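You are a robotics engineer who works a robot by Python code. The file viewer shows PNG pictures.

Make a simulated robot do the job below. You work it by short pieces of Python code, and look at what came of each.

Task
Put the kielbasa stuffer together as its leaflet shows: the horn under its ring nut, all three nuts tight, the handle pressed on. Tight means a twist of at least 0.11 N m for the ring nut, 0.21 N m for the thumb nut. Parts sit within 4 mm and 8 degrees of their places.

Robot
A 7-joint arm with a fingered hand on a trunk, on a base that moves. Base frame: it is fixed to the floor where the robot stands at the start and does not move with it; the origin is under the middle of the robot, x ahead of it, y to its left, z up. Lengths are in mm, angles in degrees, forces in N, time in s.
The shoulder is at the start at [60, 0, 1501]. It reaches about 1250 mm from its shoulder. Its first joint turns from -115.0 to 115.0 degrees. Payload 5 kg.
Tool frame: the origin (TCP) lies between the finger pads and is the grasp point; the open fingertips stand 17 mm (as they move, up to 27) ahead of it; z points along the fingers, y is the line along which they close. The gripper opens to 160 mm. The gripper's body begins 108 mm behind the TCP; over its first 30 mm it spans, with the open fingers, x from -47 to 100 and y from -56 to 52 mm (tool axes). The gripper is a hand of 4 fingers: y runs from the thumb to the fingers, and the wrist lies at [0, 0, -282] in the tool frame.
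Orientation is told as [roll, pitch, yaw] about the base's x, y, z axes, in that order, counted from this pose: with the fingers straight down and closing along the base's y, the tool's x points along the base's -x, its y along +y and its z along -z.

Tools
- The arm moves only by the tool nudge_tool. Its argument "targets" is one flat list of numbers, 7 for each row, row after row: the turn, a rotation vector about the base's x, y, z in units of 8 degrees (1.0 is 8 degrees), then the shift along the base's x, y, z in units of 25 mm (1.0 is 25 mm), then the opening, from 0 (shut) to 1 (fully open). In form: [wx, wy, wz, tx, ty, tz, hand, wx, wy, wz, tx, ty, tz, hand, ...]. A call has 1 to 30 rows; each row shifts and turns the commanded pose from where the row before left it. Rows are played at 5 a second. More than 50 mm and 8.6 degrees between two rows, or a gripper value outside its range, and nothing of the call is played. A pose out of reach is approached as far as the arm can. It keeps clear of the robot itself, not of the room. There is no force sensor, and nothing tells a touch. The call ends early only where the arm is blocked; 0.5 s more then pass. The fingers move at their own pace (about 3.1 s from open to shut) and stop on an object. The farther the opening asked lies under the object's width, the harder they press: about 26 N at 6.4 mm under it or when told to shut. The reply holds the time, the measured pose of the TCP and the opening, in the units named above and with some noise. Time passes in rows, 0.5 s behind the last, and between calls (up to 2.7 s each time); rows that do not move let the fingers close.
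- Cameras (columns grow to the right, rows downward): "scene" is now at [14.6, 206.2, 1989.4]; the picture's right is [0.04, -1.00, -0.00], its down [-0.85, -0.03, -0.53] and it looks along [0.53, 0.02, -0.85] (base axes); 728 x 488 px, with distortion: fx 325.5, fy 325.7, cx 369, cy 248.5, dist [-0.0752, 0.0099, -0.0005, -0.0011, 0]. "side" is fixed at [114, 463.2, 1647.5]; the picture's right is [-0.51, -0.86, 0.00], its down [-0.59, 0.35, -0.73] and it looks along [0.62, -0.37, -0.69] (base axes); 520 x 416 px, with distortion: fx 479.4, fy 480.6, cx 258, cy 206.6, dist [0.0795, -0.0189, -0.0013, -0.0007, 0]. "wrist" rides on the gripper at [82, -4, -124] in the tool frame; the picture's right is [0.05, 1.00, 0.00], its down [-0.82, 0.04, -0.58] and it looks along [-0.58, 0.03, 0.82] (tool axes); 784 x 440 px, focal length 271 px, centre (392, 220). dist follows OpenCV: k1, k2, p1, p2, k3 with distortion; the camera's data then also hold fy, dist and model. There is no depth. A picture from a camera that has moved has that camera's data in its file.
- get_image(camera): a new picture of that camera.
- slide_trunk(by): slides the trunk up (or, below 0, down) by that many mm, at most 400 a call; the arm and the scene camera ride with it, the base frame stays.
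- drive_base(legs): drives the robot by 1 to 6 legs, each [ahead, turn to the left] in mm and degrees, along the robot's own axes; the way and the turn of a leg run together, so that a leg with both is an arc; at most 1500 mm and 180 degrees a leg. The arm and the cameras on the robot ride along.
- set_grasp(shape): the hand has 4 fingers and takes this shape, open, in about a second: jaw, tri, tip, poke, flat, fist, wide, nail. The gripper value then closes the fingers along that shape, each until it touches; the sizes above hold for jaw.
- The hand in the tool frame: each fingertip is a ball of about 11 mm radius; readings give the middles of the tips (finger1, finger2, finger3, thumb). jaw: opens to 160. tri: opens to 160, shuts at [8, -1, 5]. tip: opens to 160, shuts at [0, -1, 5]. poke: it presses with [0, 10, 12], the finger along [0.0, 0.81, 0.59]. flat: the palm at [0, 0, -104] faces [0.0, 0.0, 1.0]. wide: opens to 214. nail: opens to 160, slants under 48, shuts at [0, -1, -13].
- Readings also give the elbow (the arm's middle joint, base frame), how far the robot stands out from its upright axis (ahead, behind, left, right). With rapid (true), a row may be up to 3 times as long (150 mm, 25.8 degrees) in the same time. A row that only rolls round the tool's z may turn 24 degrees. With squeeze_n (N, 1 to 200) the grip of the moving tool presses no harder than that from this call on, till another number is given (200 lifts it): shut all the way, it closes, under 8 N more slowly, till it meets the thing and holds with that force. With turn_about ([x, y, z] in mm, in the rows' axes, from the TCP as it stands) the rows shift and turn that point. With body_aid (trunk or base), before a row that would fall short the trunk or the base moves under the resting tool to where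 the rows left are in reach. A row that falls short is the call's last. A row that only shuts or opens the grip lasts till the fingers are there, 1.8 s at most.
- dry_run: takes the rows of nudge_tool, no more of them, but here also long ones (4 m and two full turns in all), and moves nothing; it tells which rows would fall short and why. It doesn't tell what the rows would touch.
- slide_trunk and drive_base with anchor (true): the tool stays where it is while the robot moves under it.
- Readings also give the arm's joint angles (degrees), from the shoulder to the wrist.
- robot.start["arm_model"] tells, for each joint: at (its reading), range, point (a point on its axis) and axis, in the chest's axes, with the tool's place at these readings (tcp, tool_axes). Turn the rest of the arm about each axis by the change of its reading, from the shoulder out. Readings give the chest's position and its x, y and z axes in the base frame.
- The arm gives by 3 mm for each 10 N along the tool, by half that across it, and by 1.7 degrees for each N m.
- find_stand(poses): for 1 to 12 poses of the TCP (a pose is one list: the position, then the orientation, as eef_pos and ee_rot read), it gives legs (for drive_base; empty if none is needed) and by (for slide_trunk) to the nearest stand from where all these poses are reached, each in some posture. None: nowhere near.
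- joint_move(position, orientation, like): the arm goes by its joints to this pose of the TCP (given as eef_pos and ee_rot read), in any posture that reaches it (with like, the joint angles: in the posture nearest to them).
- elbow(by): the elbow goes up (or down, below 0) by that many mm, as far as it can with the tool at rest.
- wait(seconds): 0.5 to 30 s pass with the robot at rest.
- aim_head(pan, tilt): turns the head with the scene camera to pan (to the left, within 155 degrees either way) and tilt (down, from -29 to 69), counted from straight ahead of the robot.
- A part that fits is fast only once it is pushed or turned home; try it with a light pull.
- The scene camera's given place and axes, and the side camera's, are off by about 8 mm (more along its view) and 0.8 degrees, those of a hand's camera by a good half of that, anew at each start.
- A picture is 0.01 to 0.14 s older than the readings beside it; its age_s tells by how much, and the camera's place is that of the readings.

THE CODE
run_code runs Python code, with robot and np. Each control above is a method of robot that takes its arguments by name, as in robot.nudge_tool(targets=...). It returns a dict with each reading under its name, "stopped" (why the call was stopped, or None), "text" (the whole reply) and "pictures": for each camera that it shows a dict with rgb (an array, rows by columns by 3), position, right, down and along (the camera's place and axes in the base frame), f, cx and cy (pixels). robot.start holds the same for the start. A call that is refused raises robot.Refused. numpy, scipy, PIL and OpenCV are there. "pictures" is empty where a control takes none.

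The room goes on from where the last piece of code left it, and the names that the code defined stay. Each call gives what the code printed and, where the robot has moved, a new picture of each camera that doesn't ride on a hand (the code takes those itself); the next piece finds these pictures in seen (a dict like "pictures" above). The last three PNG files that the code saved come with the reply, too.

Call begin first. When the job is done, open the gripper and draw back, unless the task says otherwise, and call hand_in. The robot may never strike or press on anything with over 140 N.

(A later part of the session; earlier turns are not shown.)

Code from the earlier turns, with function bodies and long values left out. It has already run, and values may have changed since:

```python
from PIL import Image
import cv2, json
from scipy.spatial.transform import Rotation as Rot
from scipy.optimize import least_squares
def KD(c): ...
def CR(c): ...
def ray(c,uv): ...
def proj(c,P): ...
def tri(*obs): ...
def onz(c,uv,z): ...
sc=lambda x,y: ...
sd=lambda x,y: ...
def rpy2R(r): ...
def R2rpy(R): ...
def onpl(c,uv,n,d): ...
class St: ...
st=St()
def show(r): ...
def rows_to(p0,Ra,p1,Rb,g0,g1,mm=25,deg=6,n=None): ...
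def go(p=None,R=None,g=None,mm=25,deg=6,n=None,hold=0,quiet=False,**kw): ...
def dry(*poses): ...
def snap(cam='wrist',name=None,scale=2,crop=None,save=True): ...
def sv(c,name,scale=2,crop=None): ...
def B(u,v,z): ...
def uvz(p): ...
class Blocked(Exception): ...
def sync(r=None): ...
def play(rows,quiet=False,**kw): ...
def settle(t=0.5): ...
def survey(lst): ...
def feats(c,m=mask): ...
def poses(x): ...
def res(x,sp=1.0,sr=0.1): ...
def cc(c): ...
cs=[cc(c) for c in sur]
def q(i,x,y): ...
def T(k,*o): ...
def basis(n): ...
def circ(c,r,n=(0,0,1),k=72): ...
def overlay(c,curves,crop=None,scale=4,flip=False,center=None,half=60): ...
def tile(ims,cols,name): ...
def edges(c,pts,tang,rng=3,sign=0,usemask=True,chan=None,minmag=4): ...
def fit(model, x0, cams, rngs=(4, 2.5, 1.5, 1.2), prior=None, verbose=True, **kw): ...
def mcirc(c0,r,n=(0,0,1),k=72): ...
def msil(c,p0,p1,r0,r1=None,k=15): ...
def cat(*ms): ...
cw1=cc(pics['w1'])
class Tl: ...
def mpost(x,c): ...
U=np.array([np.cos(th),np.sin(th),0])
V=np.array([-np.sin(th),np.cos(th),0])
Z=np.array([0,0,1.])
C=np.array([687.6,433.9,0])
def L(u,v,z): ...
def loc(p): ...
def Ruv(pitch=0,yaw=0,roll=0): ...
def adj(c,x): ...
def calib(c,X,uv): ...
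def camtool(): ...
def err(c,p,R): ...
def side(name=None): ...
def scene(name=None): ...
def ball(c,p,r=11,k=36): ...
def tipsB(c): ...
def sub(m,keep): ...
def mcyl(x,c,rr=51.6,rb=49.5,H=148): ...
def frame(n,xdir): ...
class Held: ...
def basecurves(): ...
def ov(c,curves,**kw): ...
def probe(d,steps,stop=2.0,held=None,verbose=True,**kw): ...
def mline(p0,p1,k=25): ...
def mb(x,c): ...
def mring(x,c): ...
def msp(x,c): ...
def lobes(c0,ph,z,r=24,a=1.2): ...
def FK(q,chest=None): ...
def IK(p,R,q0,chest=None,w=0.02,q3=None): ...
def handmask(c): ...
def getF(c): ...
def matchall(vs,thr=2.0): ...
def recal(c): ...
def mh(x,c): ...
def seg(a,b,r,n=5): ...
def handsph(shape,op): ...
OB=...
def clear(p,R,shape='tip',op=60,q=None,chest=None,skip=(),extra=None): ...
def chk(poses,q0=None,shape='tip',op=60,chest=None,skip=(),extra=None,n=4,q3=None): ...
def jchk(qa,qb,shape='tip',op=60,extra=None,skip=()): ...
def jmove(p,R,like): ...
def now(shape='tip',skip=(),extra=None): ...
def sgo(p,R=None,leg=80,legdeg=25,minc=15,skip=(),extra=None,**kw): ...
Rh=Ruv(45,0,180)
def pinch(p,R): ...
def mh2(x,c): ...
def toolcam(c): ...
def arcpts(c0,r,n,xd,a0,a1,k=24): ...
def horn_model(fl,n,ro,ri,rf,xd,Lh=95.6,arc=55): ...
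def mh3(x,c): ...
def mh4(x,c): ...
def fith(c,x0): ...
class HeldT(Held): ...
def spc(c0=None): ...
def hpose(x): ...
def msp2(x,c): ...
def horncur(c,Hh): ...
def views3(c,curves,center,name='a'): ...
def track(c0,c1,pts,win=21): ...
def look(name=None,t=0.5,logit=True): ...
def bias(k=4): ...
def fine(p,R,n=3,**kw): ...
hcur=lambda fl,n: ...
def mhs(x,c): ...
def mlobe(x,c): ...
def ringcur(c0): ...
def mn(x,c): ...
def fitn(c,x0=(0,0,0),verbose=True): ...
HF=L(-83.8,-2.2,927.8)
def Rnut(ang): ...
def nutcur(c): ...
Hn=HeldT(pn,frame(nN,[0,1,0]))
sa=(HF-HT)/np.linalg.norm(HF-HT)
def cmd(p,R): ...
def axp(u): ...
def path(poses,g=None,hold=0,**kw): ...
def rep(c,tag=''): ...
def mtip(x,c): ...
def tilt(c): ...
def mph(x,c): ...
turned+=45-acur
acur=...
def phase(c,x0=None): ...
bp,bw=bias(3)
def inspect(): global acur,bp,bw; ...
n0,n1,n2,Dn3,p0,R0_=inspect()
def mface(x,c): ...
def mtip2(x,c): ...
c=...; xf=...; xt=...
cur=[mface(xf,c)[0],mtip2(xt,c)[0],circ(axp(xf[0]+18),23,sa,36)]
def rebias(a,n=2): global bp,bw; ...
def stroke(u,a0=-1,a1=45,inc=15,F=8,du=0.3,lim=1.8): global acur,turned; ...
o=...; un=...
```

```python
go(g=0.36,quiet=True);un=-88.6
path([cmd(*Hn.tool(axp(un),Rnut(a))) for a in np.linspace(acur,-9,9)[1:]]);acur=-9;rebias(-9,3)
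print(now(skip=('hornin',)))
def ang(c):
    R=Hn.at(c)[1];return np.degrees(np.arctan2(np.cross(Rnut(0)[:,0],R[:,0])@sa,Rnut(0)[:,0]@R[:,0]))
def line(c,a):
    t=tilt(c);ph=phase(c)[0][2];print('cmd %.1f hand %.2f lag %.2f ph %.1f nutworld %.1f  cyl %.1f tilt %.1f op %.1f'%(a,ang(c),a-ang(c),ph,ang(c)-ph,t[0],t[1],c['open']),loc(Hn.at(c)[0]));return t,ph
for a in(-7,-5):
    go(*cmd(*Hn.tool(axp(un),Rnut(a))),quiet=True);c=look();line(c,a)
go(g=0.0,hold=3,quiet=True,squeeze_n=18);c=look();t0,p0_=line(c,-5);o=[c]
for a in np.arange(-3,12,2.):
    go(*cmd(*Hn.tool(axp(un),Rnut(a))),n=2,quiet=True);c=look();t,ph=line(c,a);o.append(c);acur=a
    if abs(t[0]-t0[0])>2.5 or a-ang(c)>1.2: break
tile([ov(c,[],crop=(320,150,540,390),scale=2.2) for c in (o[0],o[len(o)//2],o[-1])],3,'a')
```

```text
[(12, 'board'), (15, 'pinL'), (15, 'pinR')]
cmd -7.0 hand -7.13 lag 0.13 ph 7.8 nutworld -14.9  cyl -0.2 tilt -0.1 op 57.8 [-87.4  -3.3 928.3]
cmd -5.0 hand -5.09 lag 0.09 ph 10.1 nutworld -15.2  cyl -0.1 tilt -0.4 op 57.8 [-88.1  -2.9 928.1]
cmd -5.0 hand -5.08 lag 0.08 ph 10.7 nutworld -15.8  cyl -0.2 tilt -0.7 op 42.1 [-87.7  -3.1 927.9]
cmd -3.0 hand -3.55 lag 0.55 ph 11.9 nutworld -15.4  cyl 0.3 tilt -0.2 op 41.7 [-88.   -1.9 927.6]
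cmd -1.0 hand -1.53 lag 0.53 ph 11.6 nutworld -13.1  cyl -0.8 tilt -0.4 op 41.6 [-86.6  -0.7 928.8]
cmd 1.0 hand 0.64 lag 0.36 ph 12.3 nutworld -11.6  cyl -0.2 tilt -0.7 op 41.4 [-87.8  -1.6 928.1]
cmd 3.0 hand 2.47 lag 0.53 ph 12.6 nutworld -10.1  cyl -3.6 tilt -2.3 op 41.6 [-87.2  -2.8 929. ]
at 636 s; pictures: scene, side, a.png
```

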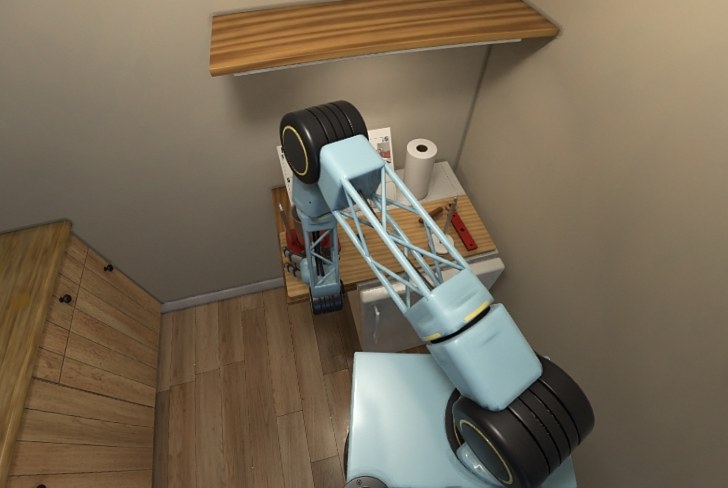

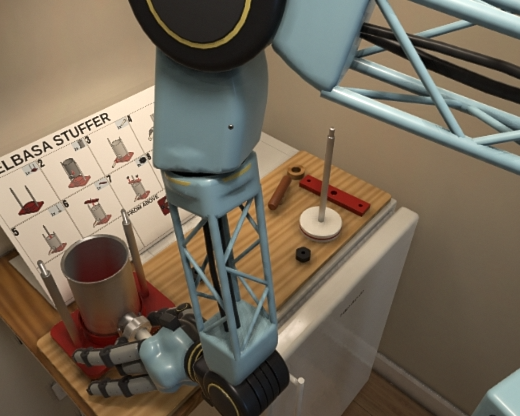

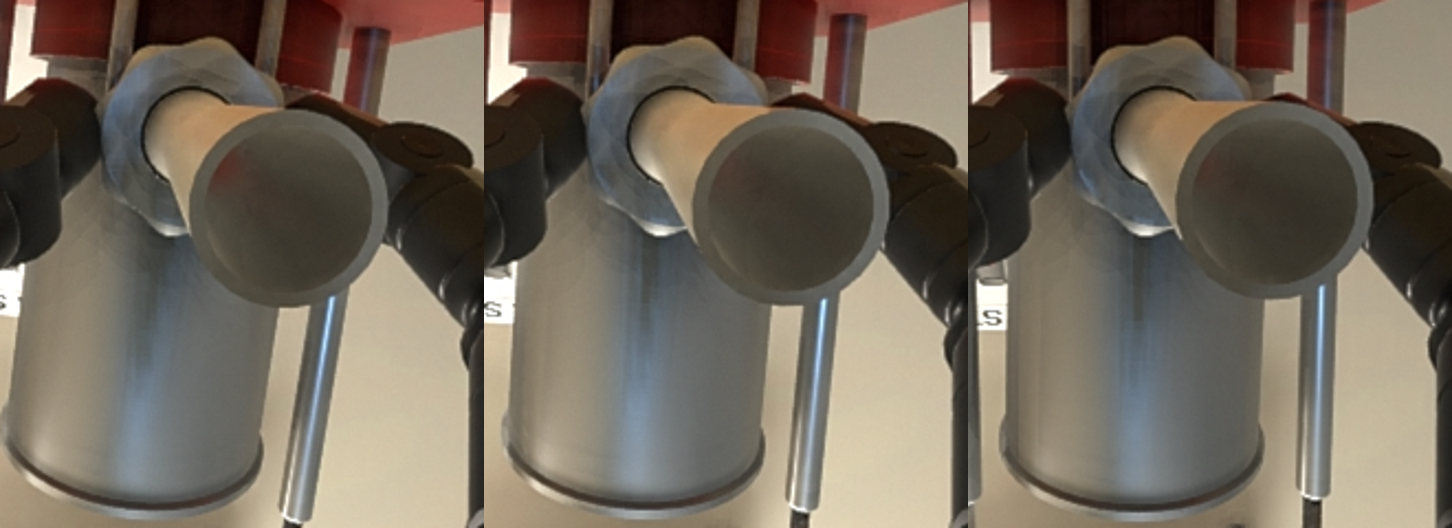

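```python
ca=look()
go(g=0.0,hold=3,quiet=True,squeeze_n=8);c=look();line(c,acur)
go(g=0.0,hold=3,quiet=True,squeeze_n=3);c=look();line(c,acur)
go(g=0.36,hold=2,quiet=True);cb=look();line(cb,acur)
def imrot(a,b):
    ga=cv2.cvtColor(a['rgb'],cv2.COLOR_RGB2GRAY);m=np.zeros_like(ga);m[0:150,:]=255;m[150:175,:330]=255
    pts=cv2.goodFeaturesToTrack(ga,200,0.01,8,mask=m).reshape(-1,2);d=track(a,b,pts,25)
    da=np.array([ray(a,p)[1] for p in pts]);db=np.array([ray(a,p)[1] for p in pts+d]);o_=a['position']
    dist=np.where(da[:,2]<-0.02,(867-o_[2])/np.minimum(da[:,2],-0.02),800);X=o_+da*dist[:,None];onb=(np.abs((X-C)@V+270)<400)&((X-C)@U>-200)&((X-C)@U<70);X=X[onb];db=db[onb]
    def f(x):
        Y=Rot.from_rotvec(x[:3],degrees=True).inv().apply(X-(o_+x[3:]));return ((Y/np.linalg.norm(Y,axis=1,keepdims=True)-db)*271).ravel()
    s=least_squares(f,np.zeros(6),loss='cauchy',f_scale=0.1);return s.x[:3]@U,s.x[:3]@V,s.x[2],s.x[3:],len(X),np.median(np.abs(s.fun))
print(imrot(ca,cb))
ga,gb=[cv2.cvtColor(c['rgb'],cv2.COLOR_RGB2GRAY) for c in(ca,cb)]
sv(np.dstack([ga,gb,gb]),'b',2)
```

```text
cmd 3.0 hand 2.50 lag 0.50 ph 11.6 nutworld -9.1  cyl -2.4 tilt -1.2 op 41.3 [-87.5  -2.8 929.1]
cmd 3.0 hand 2.63 lag 0.37 ph 15.1 nutworld -12.5  cyl -0.1 tilt 0.0 op 42.0 [-88.2  -3.  929.1]
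cmd 3.0 hand 2.76 lag 0.24 ph 9.7 nutworld -7.0  cyl -0.1 tilt -0.1 op 56.0 [-88.4  -3.  929.2]
(np.float64(0.3550973754277744), np.float64(-0.006943619761977368), np.float64(-0.05904809647374339), array([-0.9, -0. ,  0.4]), 23, np.float64(0.027523211511785994))
at 643 s; pictures: scene, side, b.png
```

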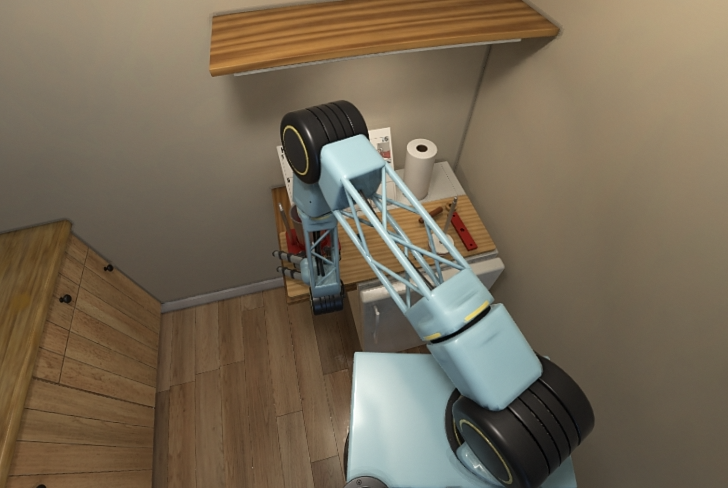

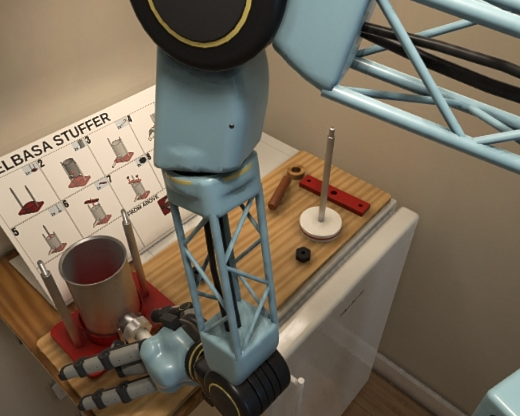

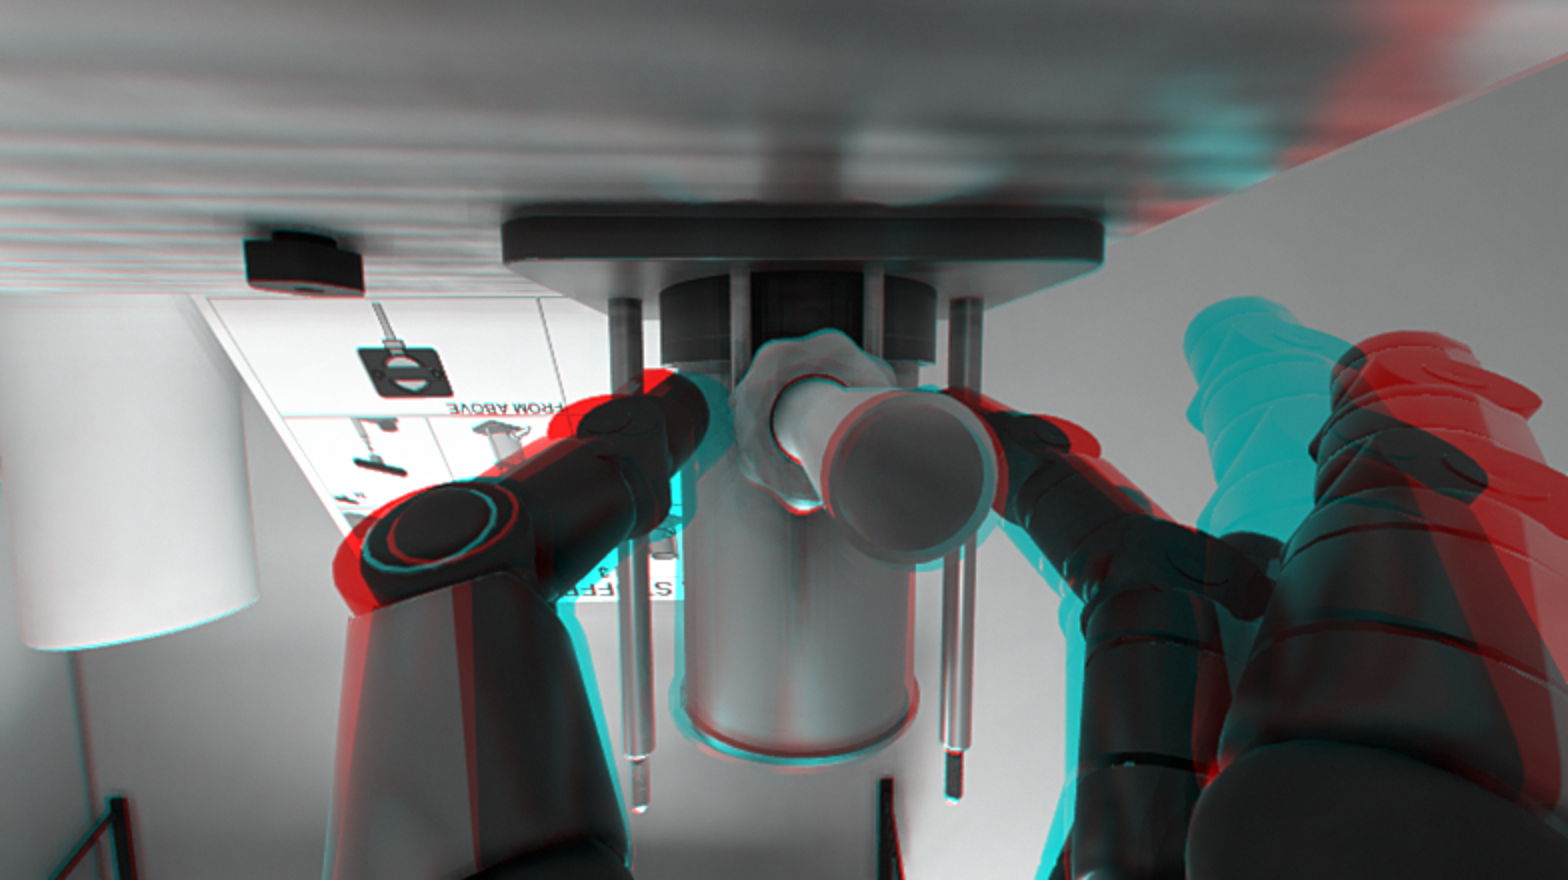

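```python
go(g=0.45,quiet=True);go(st.p-sa*10+Z*45,mm=10,quiet=True)
sgo(L(-170,-20,1030),Ruv(55),skip=('hornin',));sgo(L(-150,-200,1080),Ruv(55))
r=robot.set_grasp(shape='jaw');st.last=r;st.g=1.0;go(g=0.35,quiet=True)
Rp=Ruv(90,0,180)
for chz in(1400,1250,1150):
    print(chz)
    chk([(L(-230,-455,1084),Rp),(L(-138,-455,1084),Rp),(L(-138,-455,1290),Rp),(L(-150,-200,1290),Rp),(L(-130,0,1290),Rp),(L(0,0,1290),Rp),(L(0,0,1125),Rp)],[20,60,0,140,-30,-100,90],shape='jaw',op=40,chest=[0,0,chz],skip=('rod',),q3=0)
```

```text
[-170.5  -22.4 1029.9] [-35.9, 56.5, 13.1, 136.2, 28.4, -70.6, -94.5] elbow [-312.5  -78.3 1644.9] [(105, 'cyl'), (123, 'pinL'), (131, 'pinR')]
[-151.4 -201.6 1078.2] [-18.6, 48.4, 2.6, 143.9, 3.0, -67.4, -91.3] elbow [-327.3 -220.4 1700. ] [(119, 'cyl'), (121, 'hornin'), (131, 'postR')]
1400
[-138. -455. 1084.] [  19.   69.    0.  129.  -37. -105.   79.] e 0.0 [(46, 'wall'), (162, 'pdisc'), (177, 'board')]
[-138. -455. 1290.] [ 19.  40.   0. 142. -36. -92.  88.] e 0.0 [(68, 'hshelf'), (188, 'wall'), (227, 'shelf')]
[-150. -200. 1290.] [ -24.   45.    0.  147.    9. -105.   92.] e 38.2 [(68, 'hshelf'), (188, 'wall'), (227, 'shelf')]
[-130.   -0. 1290.] [-53.  40.   0. 141.  37. -91.  91.] e 38.2 [(115, 'sidecam'), (184, 'postR'), (205, 'postL')]
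[   0.    0. 1290.] [-45.  43.  -0. 126.  28. -80.  85.] e 0.0 [(115, 'sidecam'), (184, 'postR'), (205, 'postL')]
[   0.    0. 1125.] [-45.  63.  -0. 118.  28. -91.  90.] e 0.0 [(10, 'postR'), (15, 'postL'), (28, 'cyl')]
1250
[-138. -455. 1084.] [ 19.  49.   0. 140. -36. -97.  85.] e 5.8 [(97, 'wall'), (162, 'pdisc'), (177, 'board')]
[-138. -455. 1290.] [ 19.  17.   0. 144. -37. -75. 101.] e 0.0 [(151, 'handle'), (153, 'pdisc'), (160, 'wall')]
[-150. -200. 1290.] [-25.  13.   0. 147.  11. -68.  86.] e 57.0 [(161, 'hshelf'), (192, 'wall'), (227, 'shelf')]
[-130.   -0. 1290.] [-53.  18.   0. 142.  38. -75.  78.] e 57.0 [(178, 'sidecam'), (184, 'postR'), (205, 'postL')]
[   0.    0. 1290.] [-45.  26.  -0. 127.  31. -66.  77.] e 0.0 [(139, 'postR'), (161, 'shelf'), (168, 'postL')]
[   0.    0. 1125.] [-45.  45.  -0. 125.  28. -82.  86.] e 0.0 [(10, 'postR'), (15, 'postL'), (28, 'cyl')]
1150
[-138. -455. 1084.] [ 19.  34.   0. 144. -36. -88.  92.] e 33.7 [(151, 'handle'), (153, 'pdisc'), (169, 'board')]
[-138. -455. 1290.] [ 19.   4.   0. 141. -41. -63. 112.] e 0.0 [(151, 'handle'), (153, 'pdisc'), (169, 'board')]
[-150. -200. 1290.] [-24.  -5.   0. 147.  10. -50.  84.] e 26.8 [(192, 'wall'), (227, 'shelf'), (255, 'hshelf')]
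[-130.   -0. 1290.] [-53.   6.   0. 139.  42. -63.  67.] e 26.8 [(183, 'postR'), (218, 'cyl'), (225, 'postL')]
[   0.    0. 1290.] [-45.  16.  -0. 125.  34. -56.  69.] e 0.0 [(139, 'postR'), (161, 'shelf'), (168, 'postL')]
[   0.    0. 1125.] [-45.  33.   0. 128.  29. -73.  81.] e 0.0 [(10, 'postR'), (15, 'postL'), (28, 'cyl')]
at 653 s; pictures: scene, side
```

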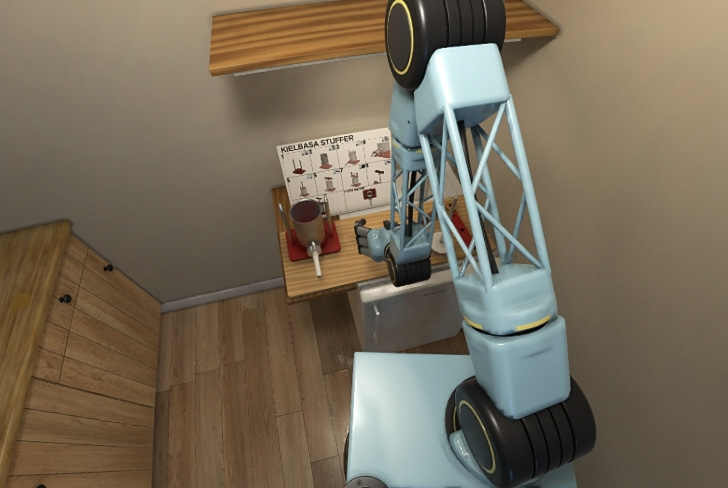

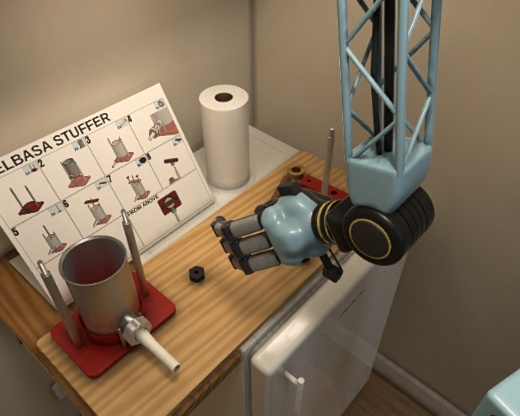

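```python
r=robot.set_grasp(shape='tip');st.last=r;st.g=1.0;go(g=0.3,quiet=True)
sgo(L(-100,-230,1130),Ruv(50))
pT=L(-60,-260,1170);qT,e=IK(pT,Rh,np.array([-15,40,0,130,0,-35,90.]),q3=0);print(qT,e)
qa=np.array(st.last['joint angles']);print(min(clear(*FK(qa+(qT-qa)*t)[:2],'tip',48,qa+(qT-qa)*t)[0] for t in np.linspace(0,1,9)))
jmove(pT,Rh,qT);bp,bw=np.zeros(3),np.zeros(3)
sgo(L(-90,-380,1190),Rh,skip=('rod',));p1=look()
sgo(L(-137,-457,1185),Rh,skip=('rod',));p2=look()
pc=[cs[5],cs[6],cs[7],cs[2],cs[0],cw1,p1,p2]
def mrod(x,c): return msil(c,L(x[0],x[1],900),L(x[2],x[3],1105),x[4],k=20)
xrod=fit(mrod,[-133,-456,-133,-456,6],[cs[5],cs[7],cs[2],cs[0],p1],rngs=(3,2,1),usemask=False)
xd_=fit(lambda x,c:mcirc(L(*x[:3]),x[3]),[*xrod[:2],886,44],[cs[5],cs[6],cs[7],p1,p2],rngs=(4,2,1),usemask=False)
Tl([cs[5],cs[6],cs[2],cs[0],p1,p2],L(-133,-456,900),(64,64),4,3,'a',[circ(L(*xd_[:3]),xd_[3]),lambda c:mrod(xrod,c)[0]])
Tl([cs[5],cs[7],cw1,p1],L(-133,-456,1122),(32,32),6,4,'b',[circ(L(*xrod[2:4],1133),4,k=16),circ(L(*xrod[2:4],1117),6,k=16)]);
```

```text
[-100.7 -233.3 1129.4] [-15.3, 37.7, 0.9, 138.9, -1.7, -46.4, -90.4] elbow [-384.4 -244.  1768.1] [(98, 'postR'), (125, 'cyl'), (128, 'rod')]
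[-13.6  31.8   0.  132.3  -4.6 -29.2  91.8] 0.0019205222190450991
(68, 'rod')
t 665.4 pos [705.6, 166.8, 1171.2] rot [-0.2, 45.0, -163.5] open 48.4 err [ 0.3 -0.9  1.2] [ 0.1  0.  -0.2] stop None q [-11.4, 32.2, 2.5, 132.3, -2.5, -29.4, 89.1]
[ -88.5 -379.1 1190.1] [7.5, 29.4, 6.6, 133.3, -23.3, -27.6, 95.4] elbow [-468.9 -347.  1815.7] [(106, 'hshelf'), (195, 'shelf'), (205, 'towel')]
[-136.9 -457.7 1185. ] [20.1, 29.4, 7.7, 134.9, -38.1, -29.8, 99.6] elbow [-495.2 -400.4 1816.7] [(57, 'hshelf'), (141, 'wall'), (235, 'shelf')]
fit [-134.18 -455.78 -134.41 -455.54    6.91] n 172 med 0.21
fit [-134.31 -455.68  885.92   47.08] n 345 med 0.15
at 670 s; pictures: scene, side, a.png, b.png
```

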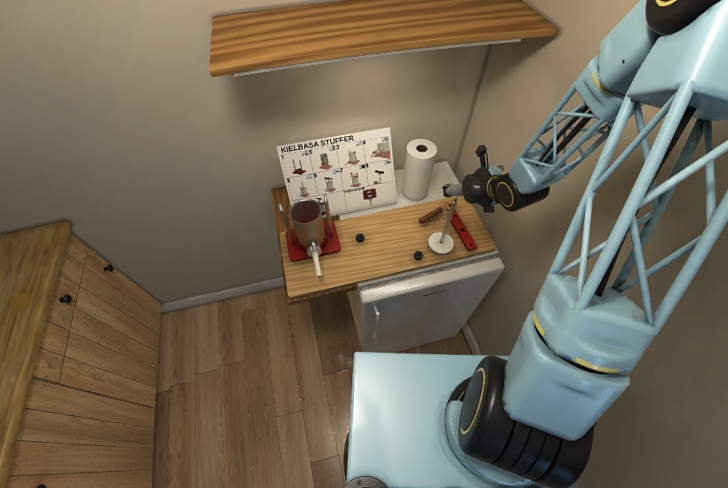

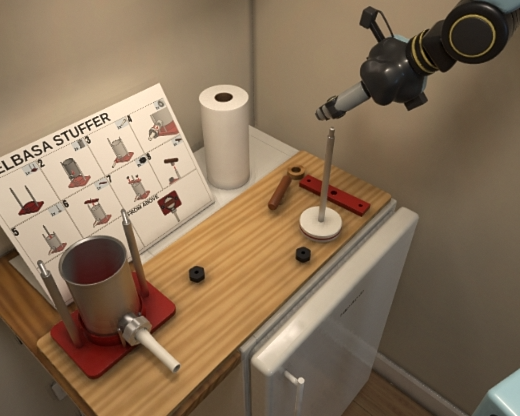

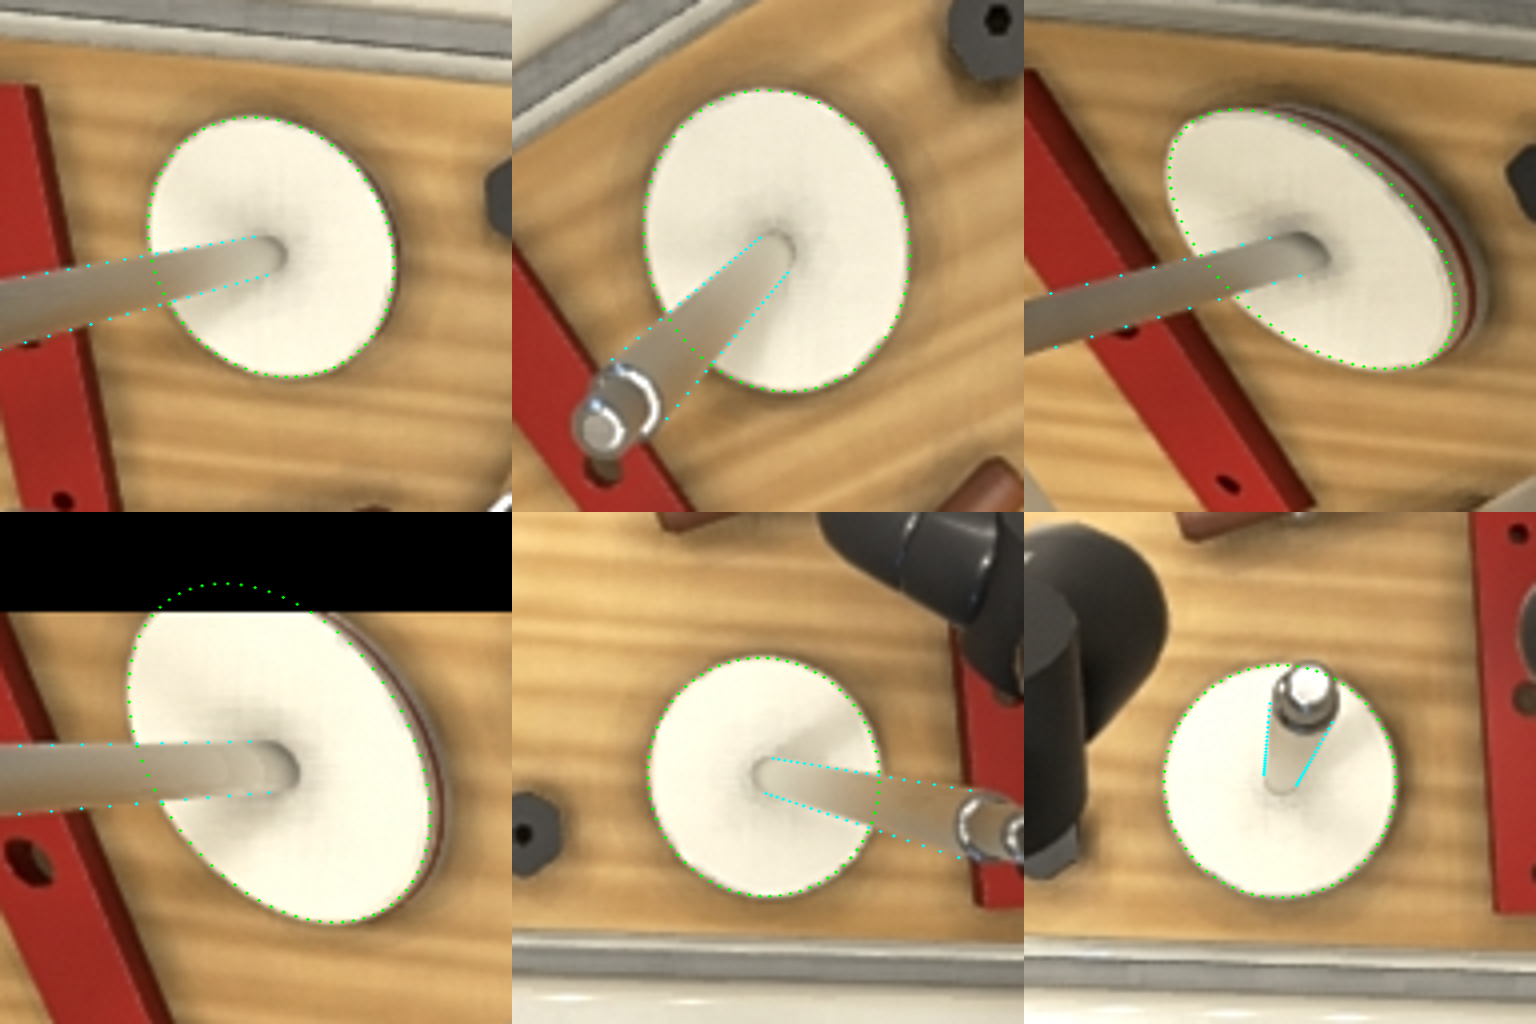

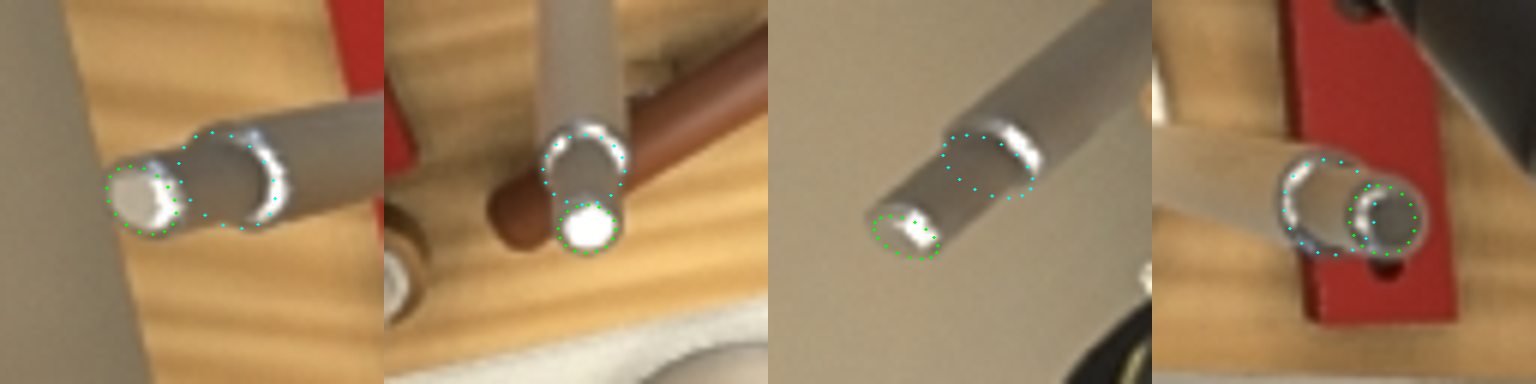

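```python
r=robot.slide_trunk(by=-100,anchor=True);st.last=r;print(r['joint angles'],now(skip=('rod',)));c=look();print(c['bp'],c['bw'])
PIN=np.array([0,0.3,5])
pg=pinch(L(-134.4,-455.6,1095),Rh)
go(pg+Z*50,Rh,mm=12,quiet=True);go(pg,mm=10,quiet=True);p3=fine(pg,Rh,n=3)
go(g=0.14,quiet=True,squeeze_n=8);p4=look()
tile([ov(c,[circ(L(*xd_[:3]),xd_[3])]+[ball(c,t) for t in tipsB(c)[[1,3]]],crop=(320,150,490,310),scale=4.5) for c in (p3,p4)],2,'a')
```

```text
[28.3, 18.1, 17.0, 133.9, -55.2, -19.6, 118.8] [(115, 'hshelf'), (142, 'wall'), (235, 'shelf')]
[-0.8 -0.9 -0.3] [ 0.  -0.  -0.2]
fine [-137.53 -454.11 1098.61] err [-0.4  -1.19 -0.07] [-0.02  0.02  0.24] bias [-0.95 -2.15  0.29] [-0.03 -0.16  0.08]
at 682 s; pictures: scene, side, a.png
```

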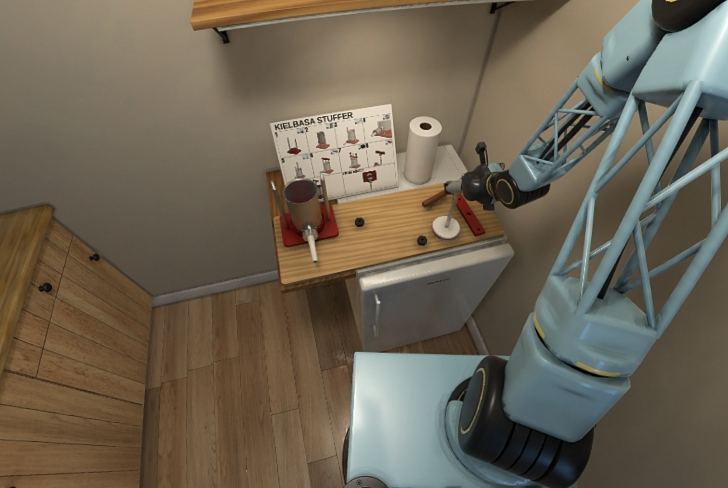

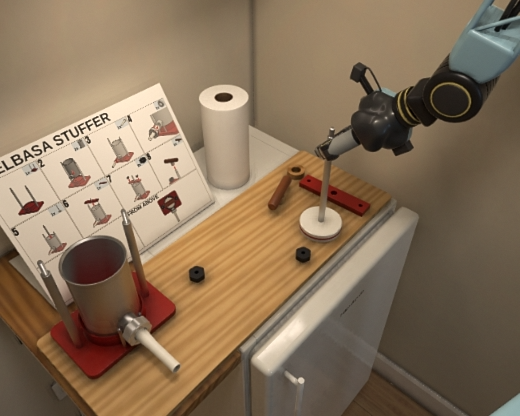

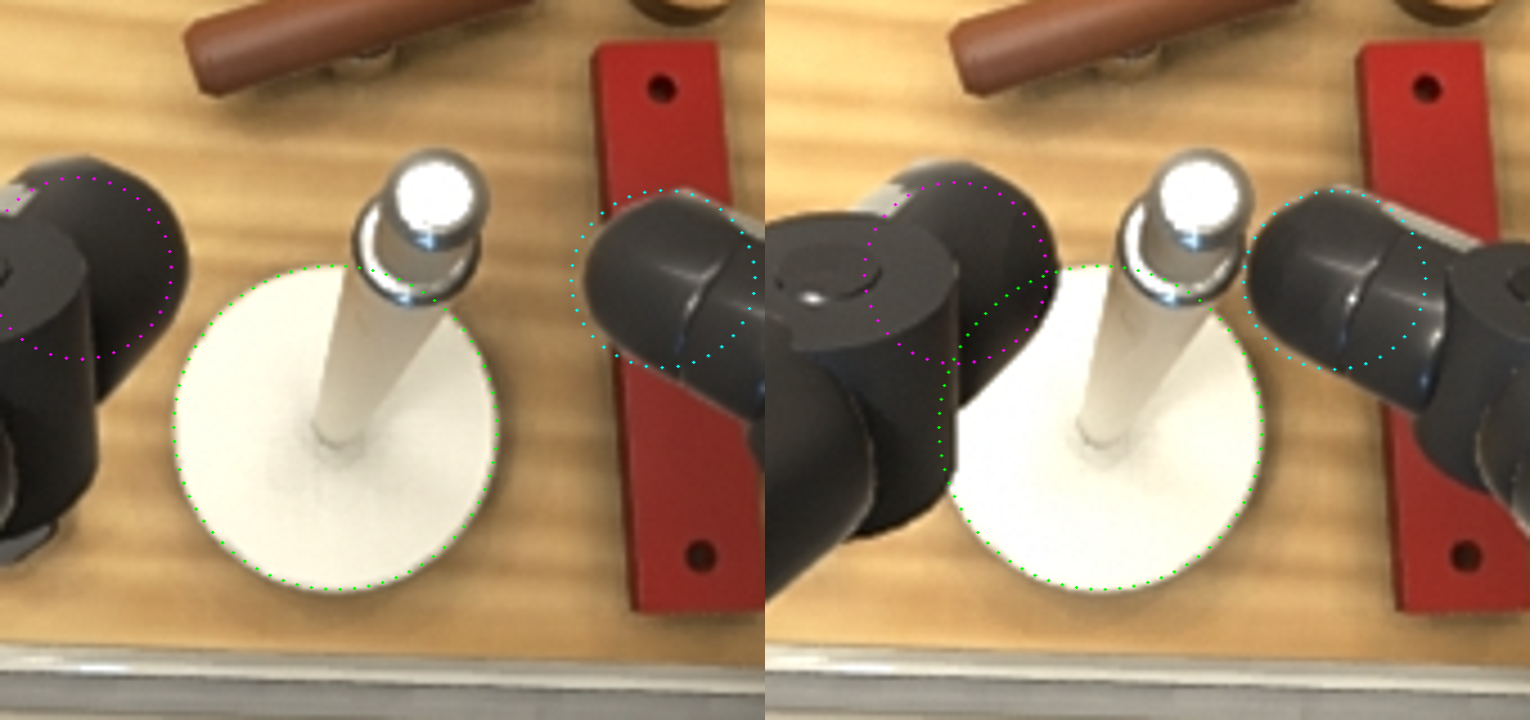

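```python
go(g=0.0,hold=3,quiet=True,squeeze_n=8);go(g=0.0,hold=3,quiet=True,squeeze_n=22);p5=look();print(p5['tips'][[1,3]],p5['open'])
go(st.p+Z*12,mm=3,quiet=True);go(st.p+Z*20,mm=5,quiet=True);p6=look();print(p6['open'],p6['bp']-p4['bp'])
nP=p4['R'].T@Z;dP=p4['R'].T@(L(*xd_[:3])-p4['tcp']);eA=np.array([0,1.,0]);eB=np.cross(nP,eA)
def ppose(x):
    d=dP+eA*x[0]+eB*x[1]+nP*x[4];n=nP*247+eA*(x[2]-x[0])+eB*(x[3]-x[1]);return d,n/np.linalg.norm(n)
def mpis(x,c):
    d,n=ppose(x);return cat(arcpts(d,47.1,n,-eB,-65,65,30),arcpts(d+n*245,5,n,eB,-90,90,14),arcpts(d+n*228.5,7,n,-eB,-100,100,14))
def fitp(c,x0,verbose=True): return fit(mpis,x0,[toolcam(c)],rngs=(3,1.5,1),usemask=False,prior=[20,20,9,9,1.5],verbose=verbose)
x4=fitp(p4,[0,0,0,0,0]);x5=fitp(p5,x4);x6=fitp(p6,x5)
tile([ov(toolcam(c),[mpis(x,c)[0]],crop=(345,165,455,300),scale=4.5) for c,x in ((p4,x4),(p5,x5),(p6,x6))],3,'a')
```

```text
[[  0.2  14.    5.8]
 [  0.  -15.2   3.1]] 9.4
9.3 [ 1.5 -0.7 -1.8]
fit [  0.78  -1.8    1.91   5.41 -20.61] n 57 med 0.23
fit [ -0.34  -2.61   1.55   4.18 -21.08] n 55 med 0.23
fit [ -4.41  -1.68   2.16   3.77 -19.43] n 56 med 0.27
at 689 s; pictures: scene, side, a.png
```

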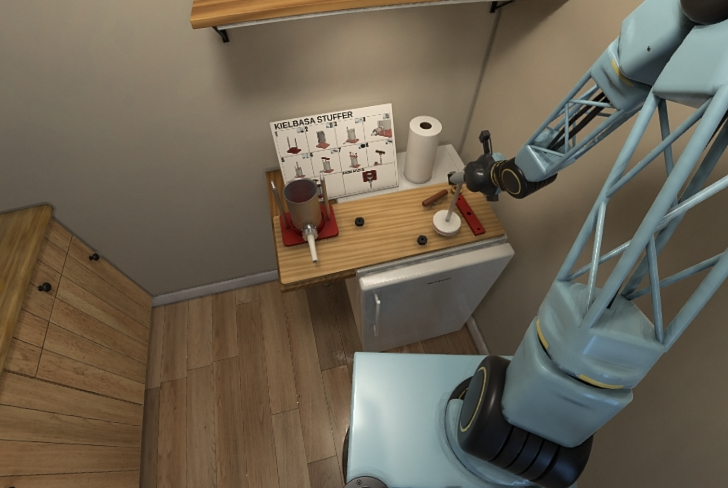

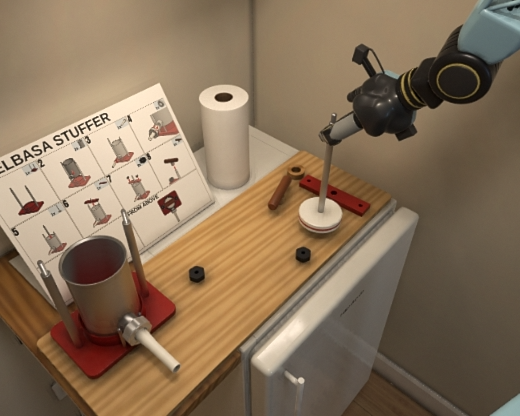

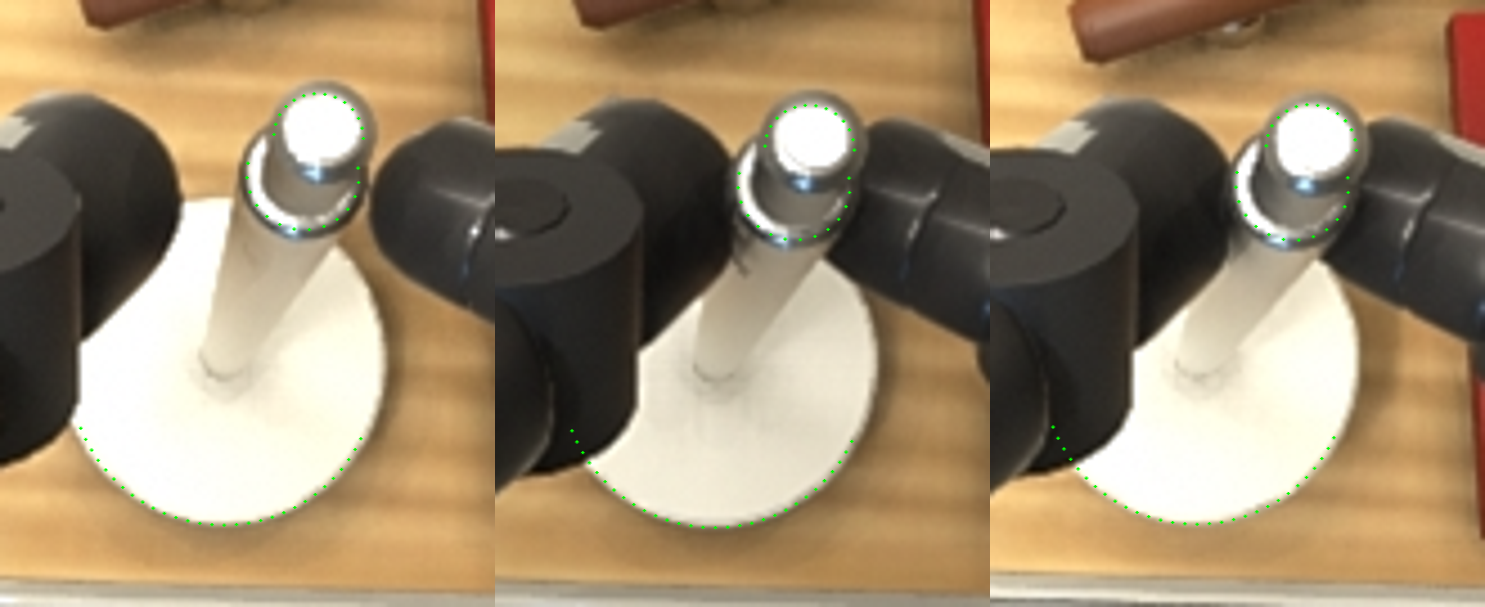

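```python
def ppose(x):
    d=dP+eA*x[0]+eB*x[1];n=nP*247+eA*(x[2]-x[0])+eB*(x[3]-x[1]);return d,n/np.linalg.norm(n)
def mpis(x,c):
    d,n=ppose(x);m=arcpts(d,47.1,n,-eB,0,357,120);k=np.r_[0:1]
    t=np.radians(np.linspace(-32,120,40));a=-eB-n*(-eB@n);b=eA-n*(eA@n)
    return cat((d+47.1*(np.outer(np.cos(t),a)+np.outer(np.sin(t),b)),np.outer(-np.sin(t),a)+np.outer(np.cos(t),b)),arcpts(d+n*247,x[4],n,eB,-110,110,18))
def fitp(c,x0,verbose=True): return fit(mpis,x0,[toolcam(c)],rngs=(3,1.5,1),usemask=False,verbose=verbose)
x4=fitp(p4,[0,0,0,0,3.7]);x6=fitp(p6,[-5,0,0.5,-1,3.7])
dd,nn=ppose(x6);print(dd,np.degrees(np.arccos(nn@nP)))
Hp=HeldT(dd-nn*19,frame(nn,[0,1,0]))   # origin: disc's underside
Rpi=frame(Z,-V)
exP=np.array(seg(dd-nn*10,dd+nn*240,8,6)+[(*(dd-nn*10+eA*a+eB*b),16) for a,b in((32,0),(-32,0),(0,32),(0,-32))])
del OB['rod'],OB['pdisc']
wp=[Hp.tool(L(-134,-456,925),Rpi),Hp.tool(L(-120,-260,925),Rpi),Hp.tool(L(-120,-200,1075),Rpi),Hp.tool(L(-120,0,1075),Rpi),Hp.tool(L(0,0,1075),Rpi),Hp.tool(L(0,0,908),Rpi)]
chk(wp,op=10,extra=exP,skip=('cyl',),q3=0)
tile([ov(toolcam(c),[mpis(x,c)[0]],crop=(345,165,455,300),scale=4.5) for c,x in ((p4,x4),(p6,x6))],3,'a')
```

```text
fit [ 0.01 -0.48 -0.3  -0.33  3.56] n 58 med 0.12
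fit [-4.74 -0.46 -0.05 -1.33  3.52] n 58 med 0.11
[-148.5   -3.1  152.3] 1.1068005350362744
[-122.  -259.1 1156.7] [-14.  17.  -0. 140.  -4. -22.  90.] e 0.0 [(26, 'handle'), (49, 'board'), (59, 'fridge')]
[-122.  -199.1 1306.7] [-22.   1.   0. 134.  97.  -5.  -4.] e 0.2 [(49, 'board'), (59, 'fridge'), (127, 'handle')]
[-122.     0.9 1306.7] [-47.   7.   0. 126. 106. -23.   5.] e 0.0 [(68, 'postR'), (127, 'postL'), (129, 'hornin')]
[  -2.     0.9 1306.7] [-41.  18.   0. 112. 116. -20. -10.] e 0.0 [(17, 'postL'), (17, 'postR'), (54, 'shelf')]
[  -2.     0.9 1139.7] [-41.  31.   0. 117.  62. -20.  47.] e 0.0 [(16, 'pinL'), (17, 'pinR'), (17, 'postL')]
at 689 s; pictures: a.png
```

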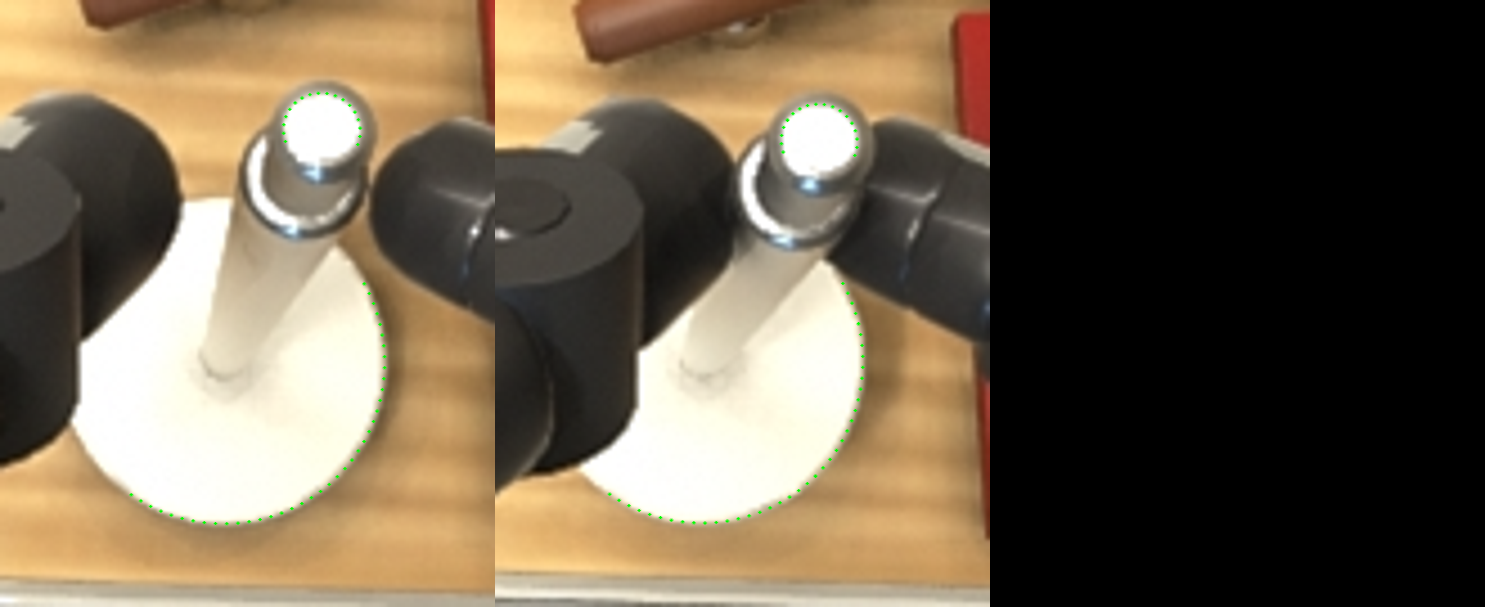

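```python
sgo(*wp[0],extra=exP,mm=12,minc=10);sgo(*Hp.tool(L(-115,-220,930),Rpi),extra=exP,mm=15,minc=10)
r=robot.slide_trunk(by=150);st.last=r;st.p=st.p+Z*150;c=look();print(c['bp'],c['bw'],r['joint angles'],now(extra=exP))
sgo(*Hp.tool(L(-125,0,1075),Rpi),extra=exP,mm=15,minc=10)
q1=look();x7=fitp(q1,x6)
Image.fromarray(ov(q1,[circ(L(0,-1,1053),52),circ(L(0,-1,1053),48.5)],crop=(250,60,550,320),scale=4)).save('a.png')
```

```text
[-135.8 -456.1 1156.7] [24.0, 20.7, 13.1, 134.6, -46.1, -21.5, 109.4] elbow [-555.9 -367.4 1753.2] [(26, 'handle'), (49, 'board'), (59, 'fridge')]
[-116.4 -219.2 1161.1] [-18.7, 17.2, 0.7, 139.4, 7.1, -21.4, 84.1] elbow [-536.2 -225.4 1765.7] [(54, 'board'), (64, 'fridge'), (103, 'plate')]
[-0.6  1.5 -0.2] [0.  0.  0.2] [-19.3, 16.9, 0.2, 139.4, 6.9, -21.2, 84.5] [(139, 'postR'), (154, 'cyl'), (163, 'shelf')]
[-128.4    0.6 1307.2] [-54.5, 21.4, -7.8, 132.4, 57.1, -23.2, 58.9] elbow [-548.3 -104.6 1898.8] [(36, 'cyl'), (96, 'postL'), (96, 'postR')]
fit [-6.94 -0.95  0.92 -1.43  3.6 ] n 54 med 0.1
at 703 s; pictures: scene, side, a.png
```

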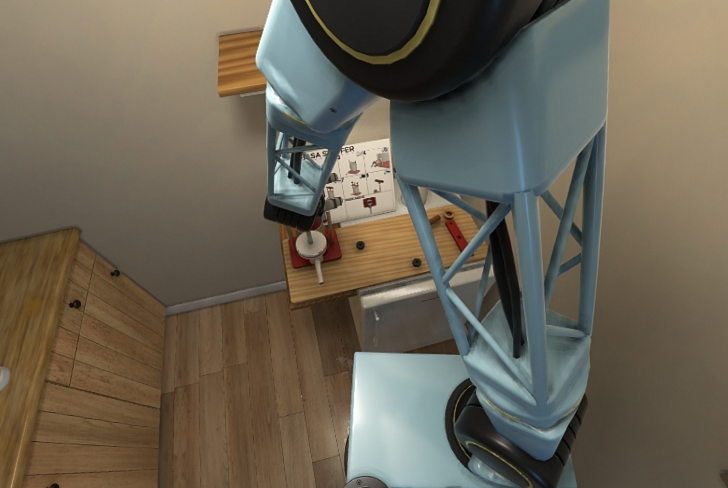

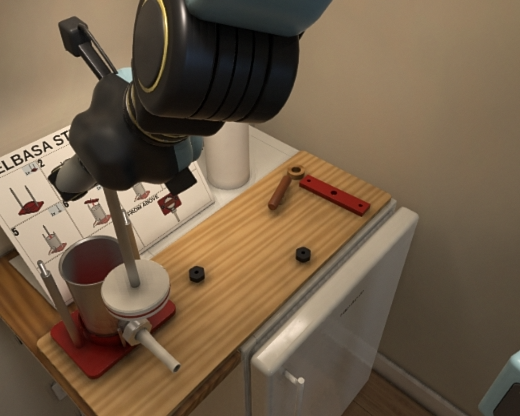

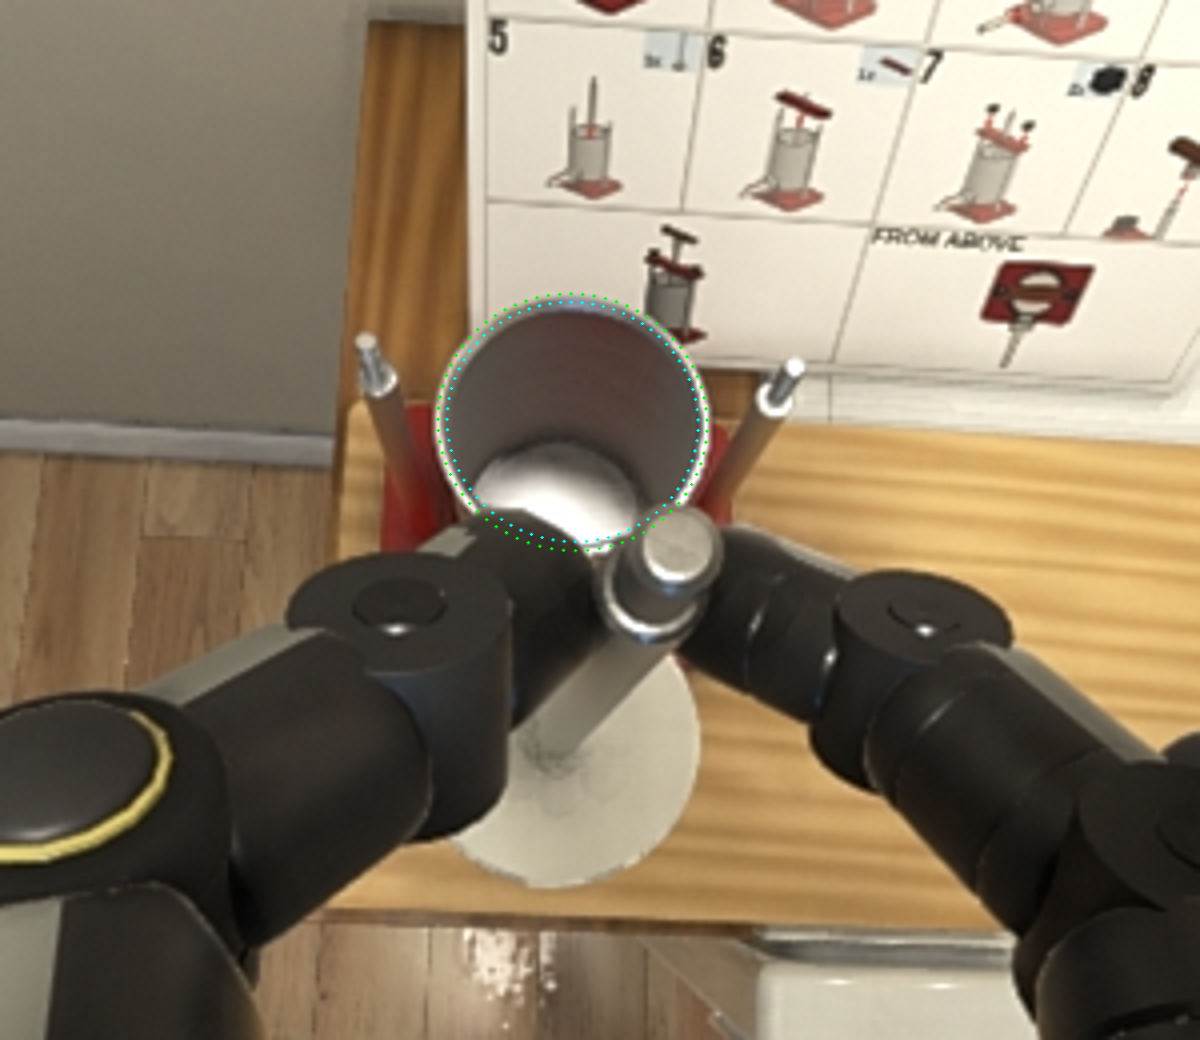

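```python
def mrim(x,c): return arcpts(L(x[0],x[1],1053),x[2],Z,U,-125,125,60)
xr1=fit(mrim,[0,-1,51.5],[q1],rngs=(2,1.2,1),usemask=False)
def upd(c):
    global x7,Hp
    x7=fitp(c,x7,False);dd,nn=ppose(x7);Hp=HeldT(dd-nn*19,frame(nn,[0,1,0]));return x7
upd(q1)
go(*Hp.tool(L(-100,-1,1072),Rpi),mm=10,quiet=True);q2=look();xr2=fit(lambda x,c:arcpts(L(x[0],x[1],1053),x[2],Z,U,-100,100,50),xr1,[q2],rngs=(2,1.2,1),usemask=False);print(upd(q2))
CY=(xr1[:2]+xr2[:2])/2;print(CY)
sgo(*Hp.tool(L(*CY,1070),Rpi),extra=exP,mm=8,minc=8,leg=40,skip=('cyl',))
q3_=look();print(upd(q3_))
q3_=fine(*Hp.tool(L(*CY,1064),Rpi),n=3,mm=4);print(upd(q3_),loc(Hp.at(q3_)[0]))
Ds=side()
def pcur(c): p,R=Hp.at(c);return [circ(p,47,R[:,2]),circ(L(*CY,1053),51.5)]
tile([ov(q3_,[circ(L(*CY,1053),51.5)],crop=(320,170,470,320),scale=5),ov(Ds,[],center=L(0,0,1060),half=62,scale=6)],2,'a')
```

```text
fit [-2.07 -0.94 52.81] n 57 med 0.22
fit [-4.47 -0.9  53.2 ] n 47 med 0.34
[-7.1  0.   0.9 -1.6  3.6]
[-3.3 -0.9]
[  -4.9    0.7 1302.5] [-53.4, 30.5, -14.5, 116.7, 60.8, -14.1, 51.3] elbow [-487.6  -71.5 1860.6] [(14, 'postR'), (20, 'postL'), (59, 'shelf')]
[-6.9 -1.5  0.9 -1.3  3.6]
fine [  -5.77    1.23 1295.84] err [ 0.62 -0.7  -0.1 ] [ 0.04  0.13 -0.08] bias [ 0.24 -0.31  0.66] [0.02 0.05 0.07]
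[-6.8 -0.2  1.1 -1.5  3.6] [  -2.    -0.6 1064.1]
at 713 s; pictures: scene, side, a.png
```

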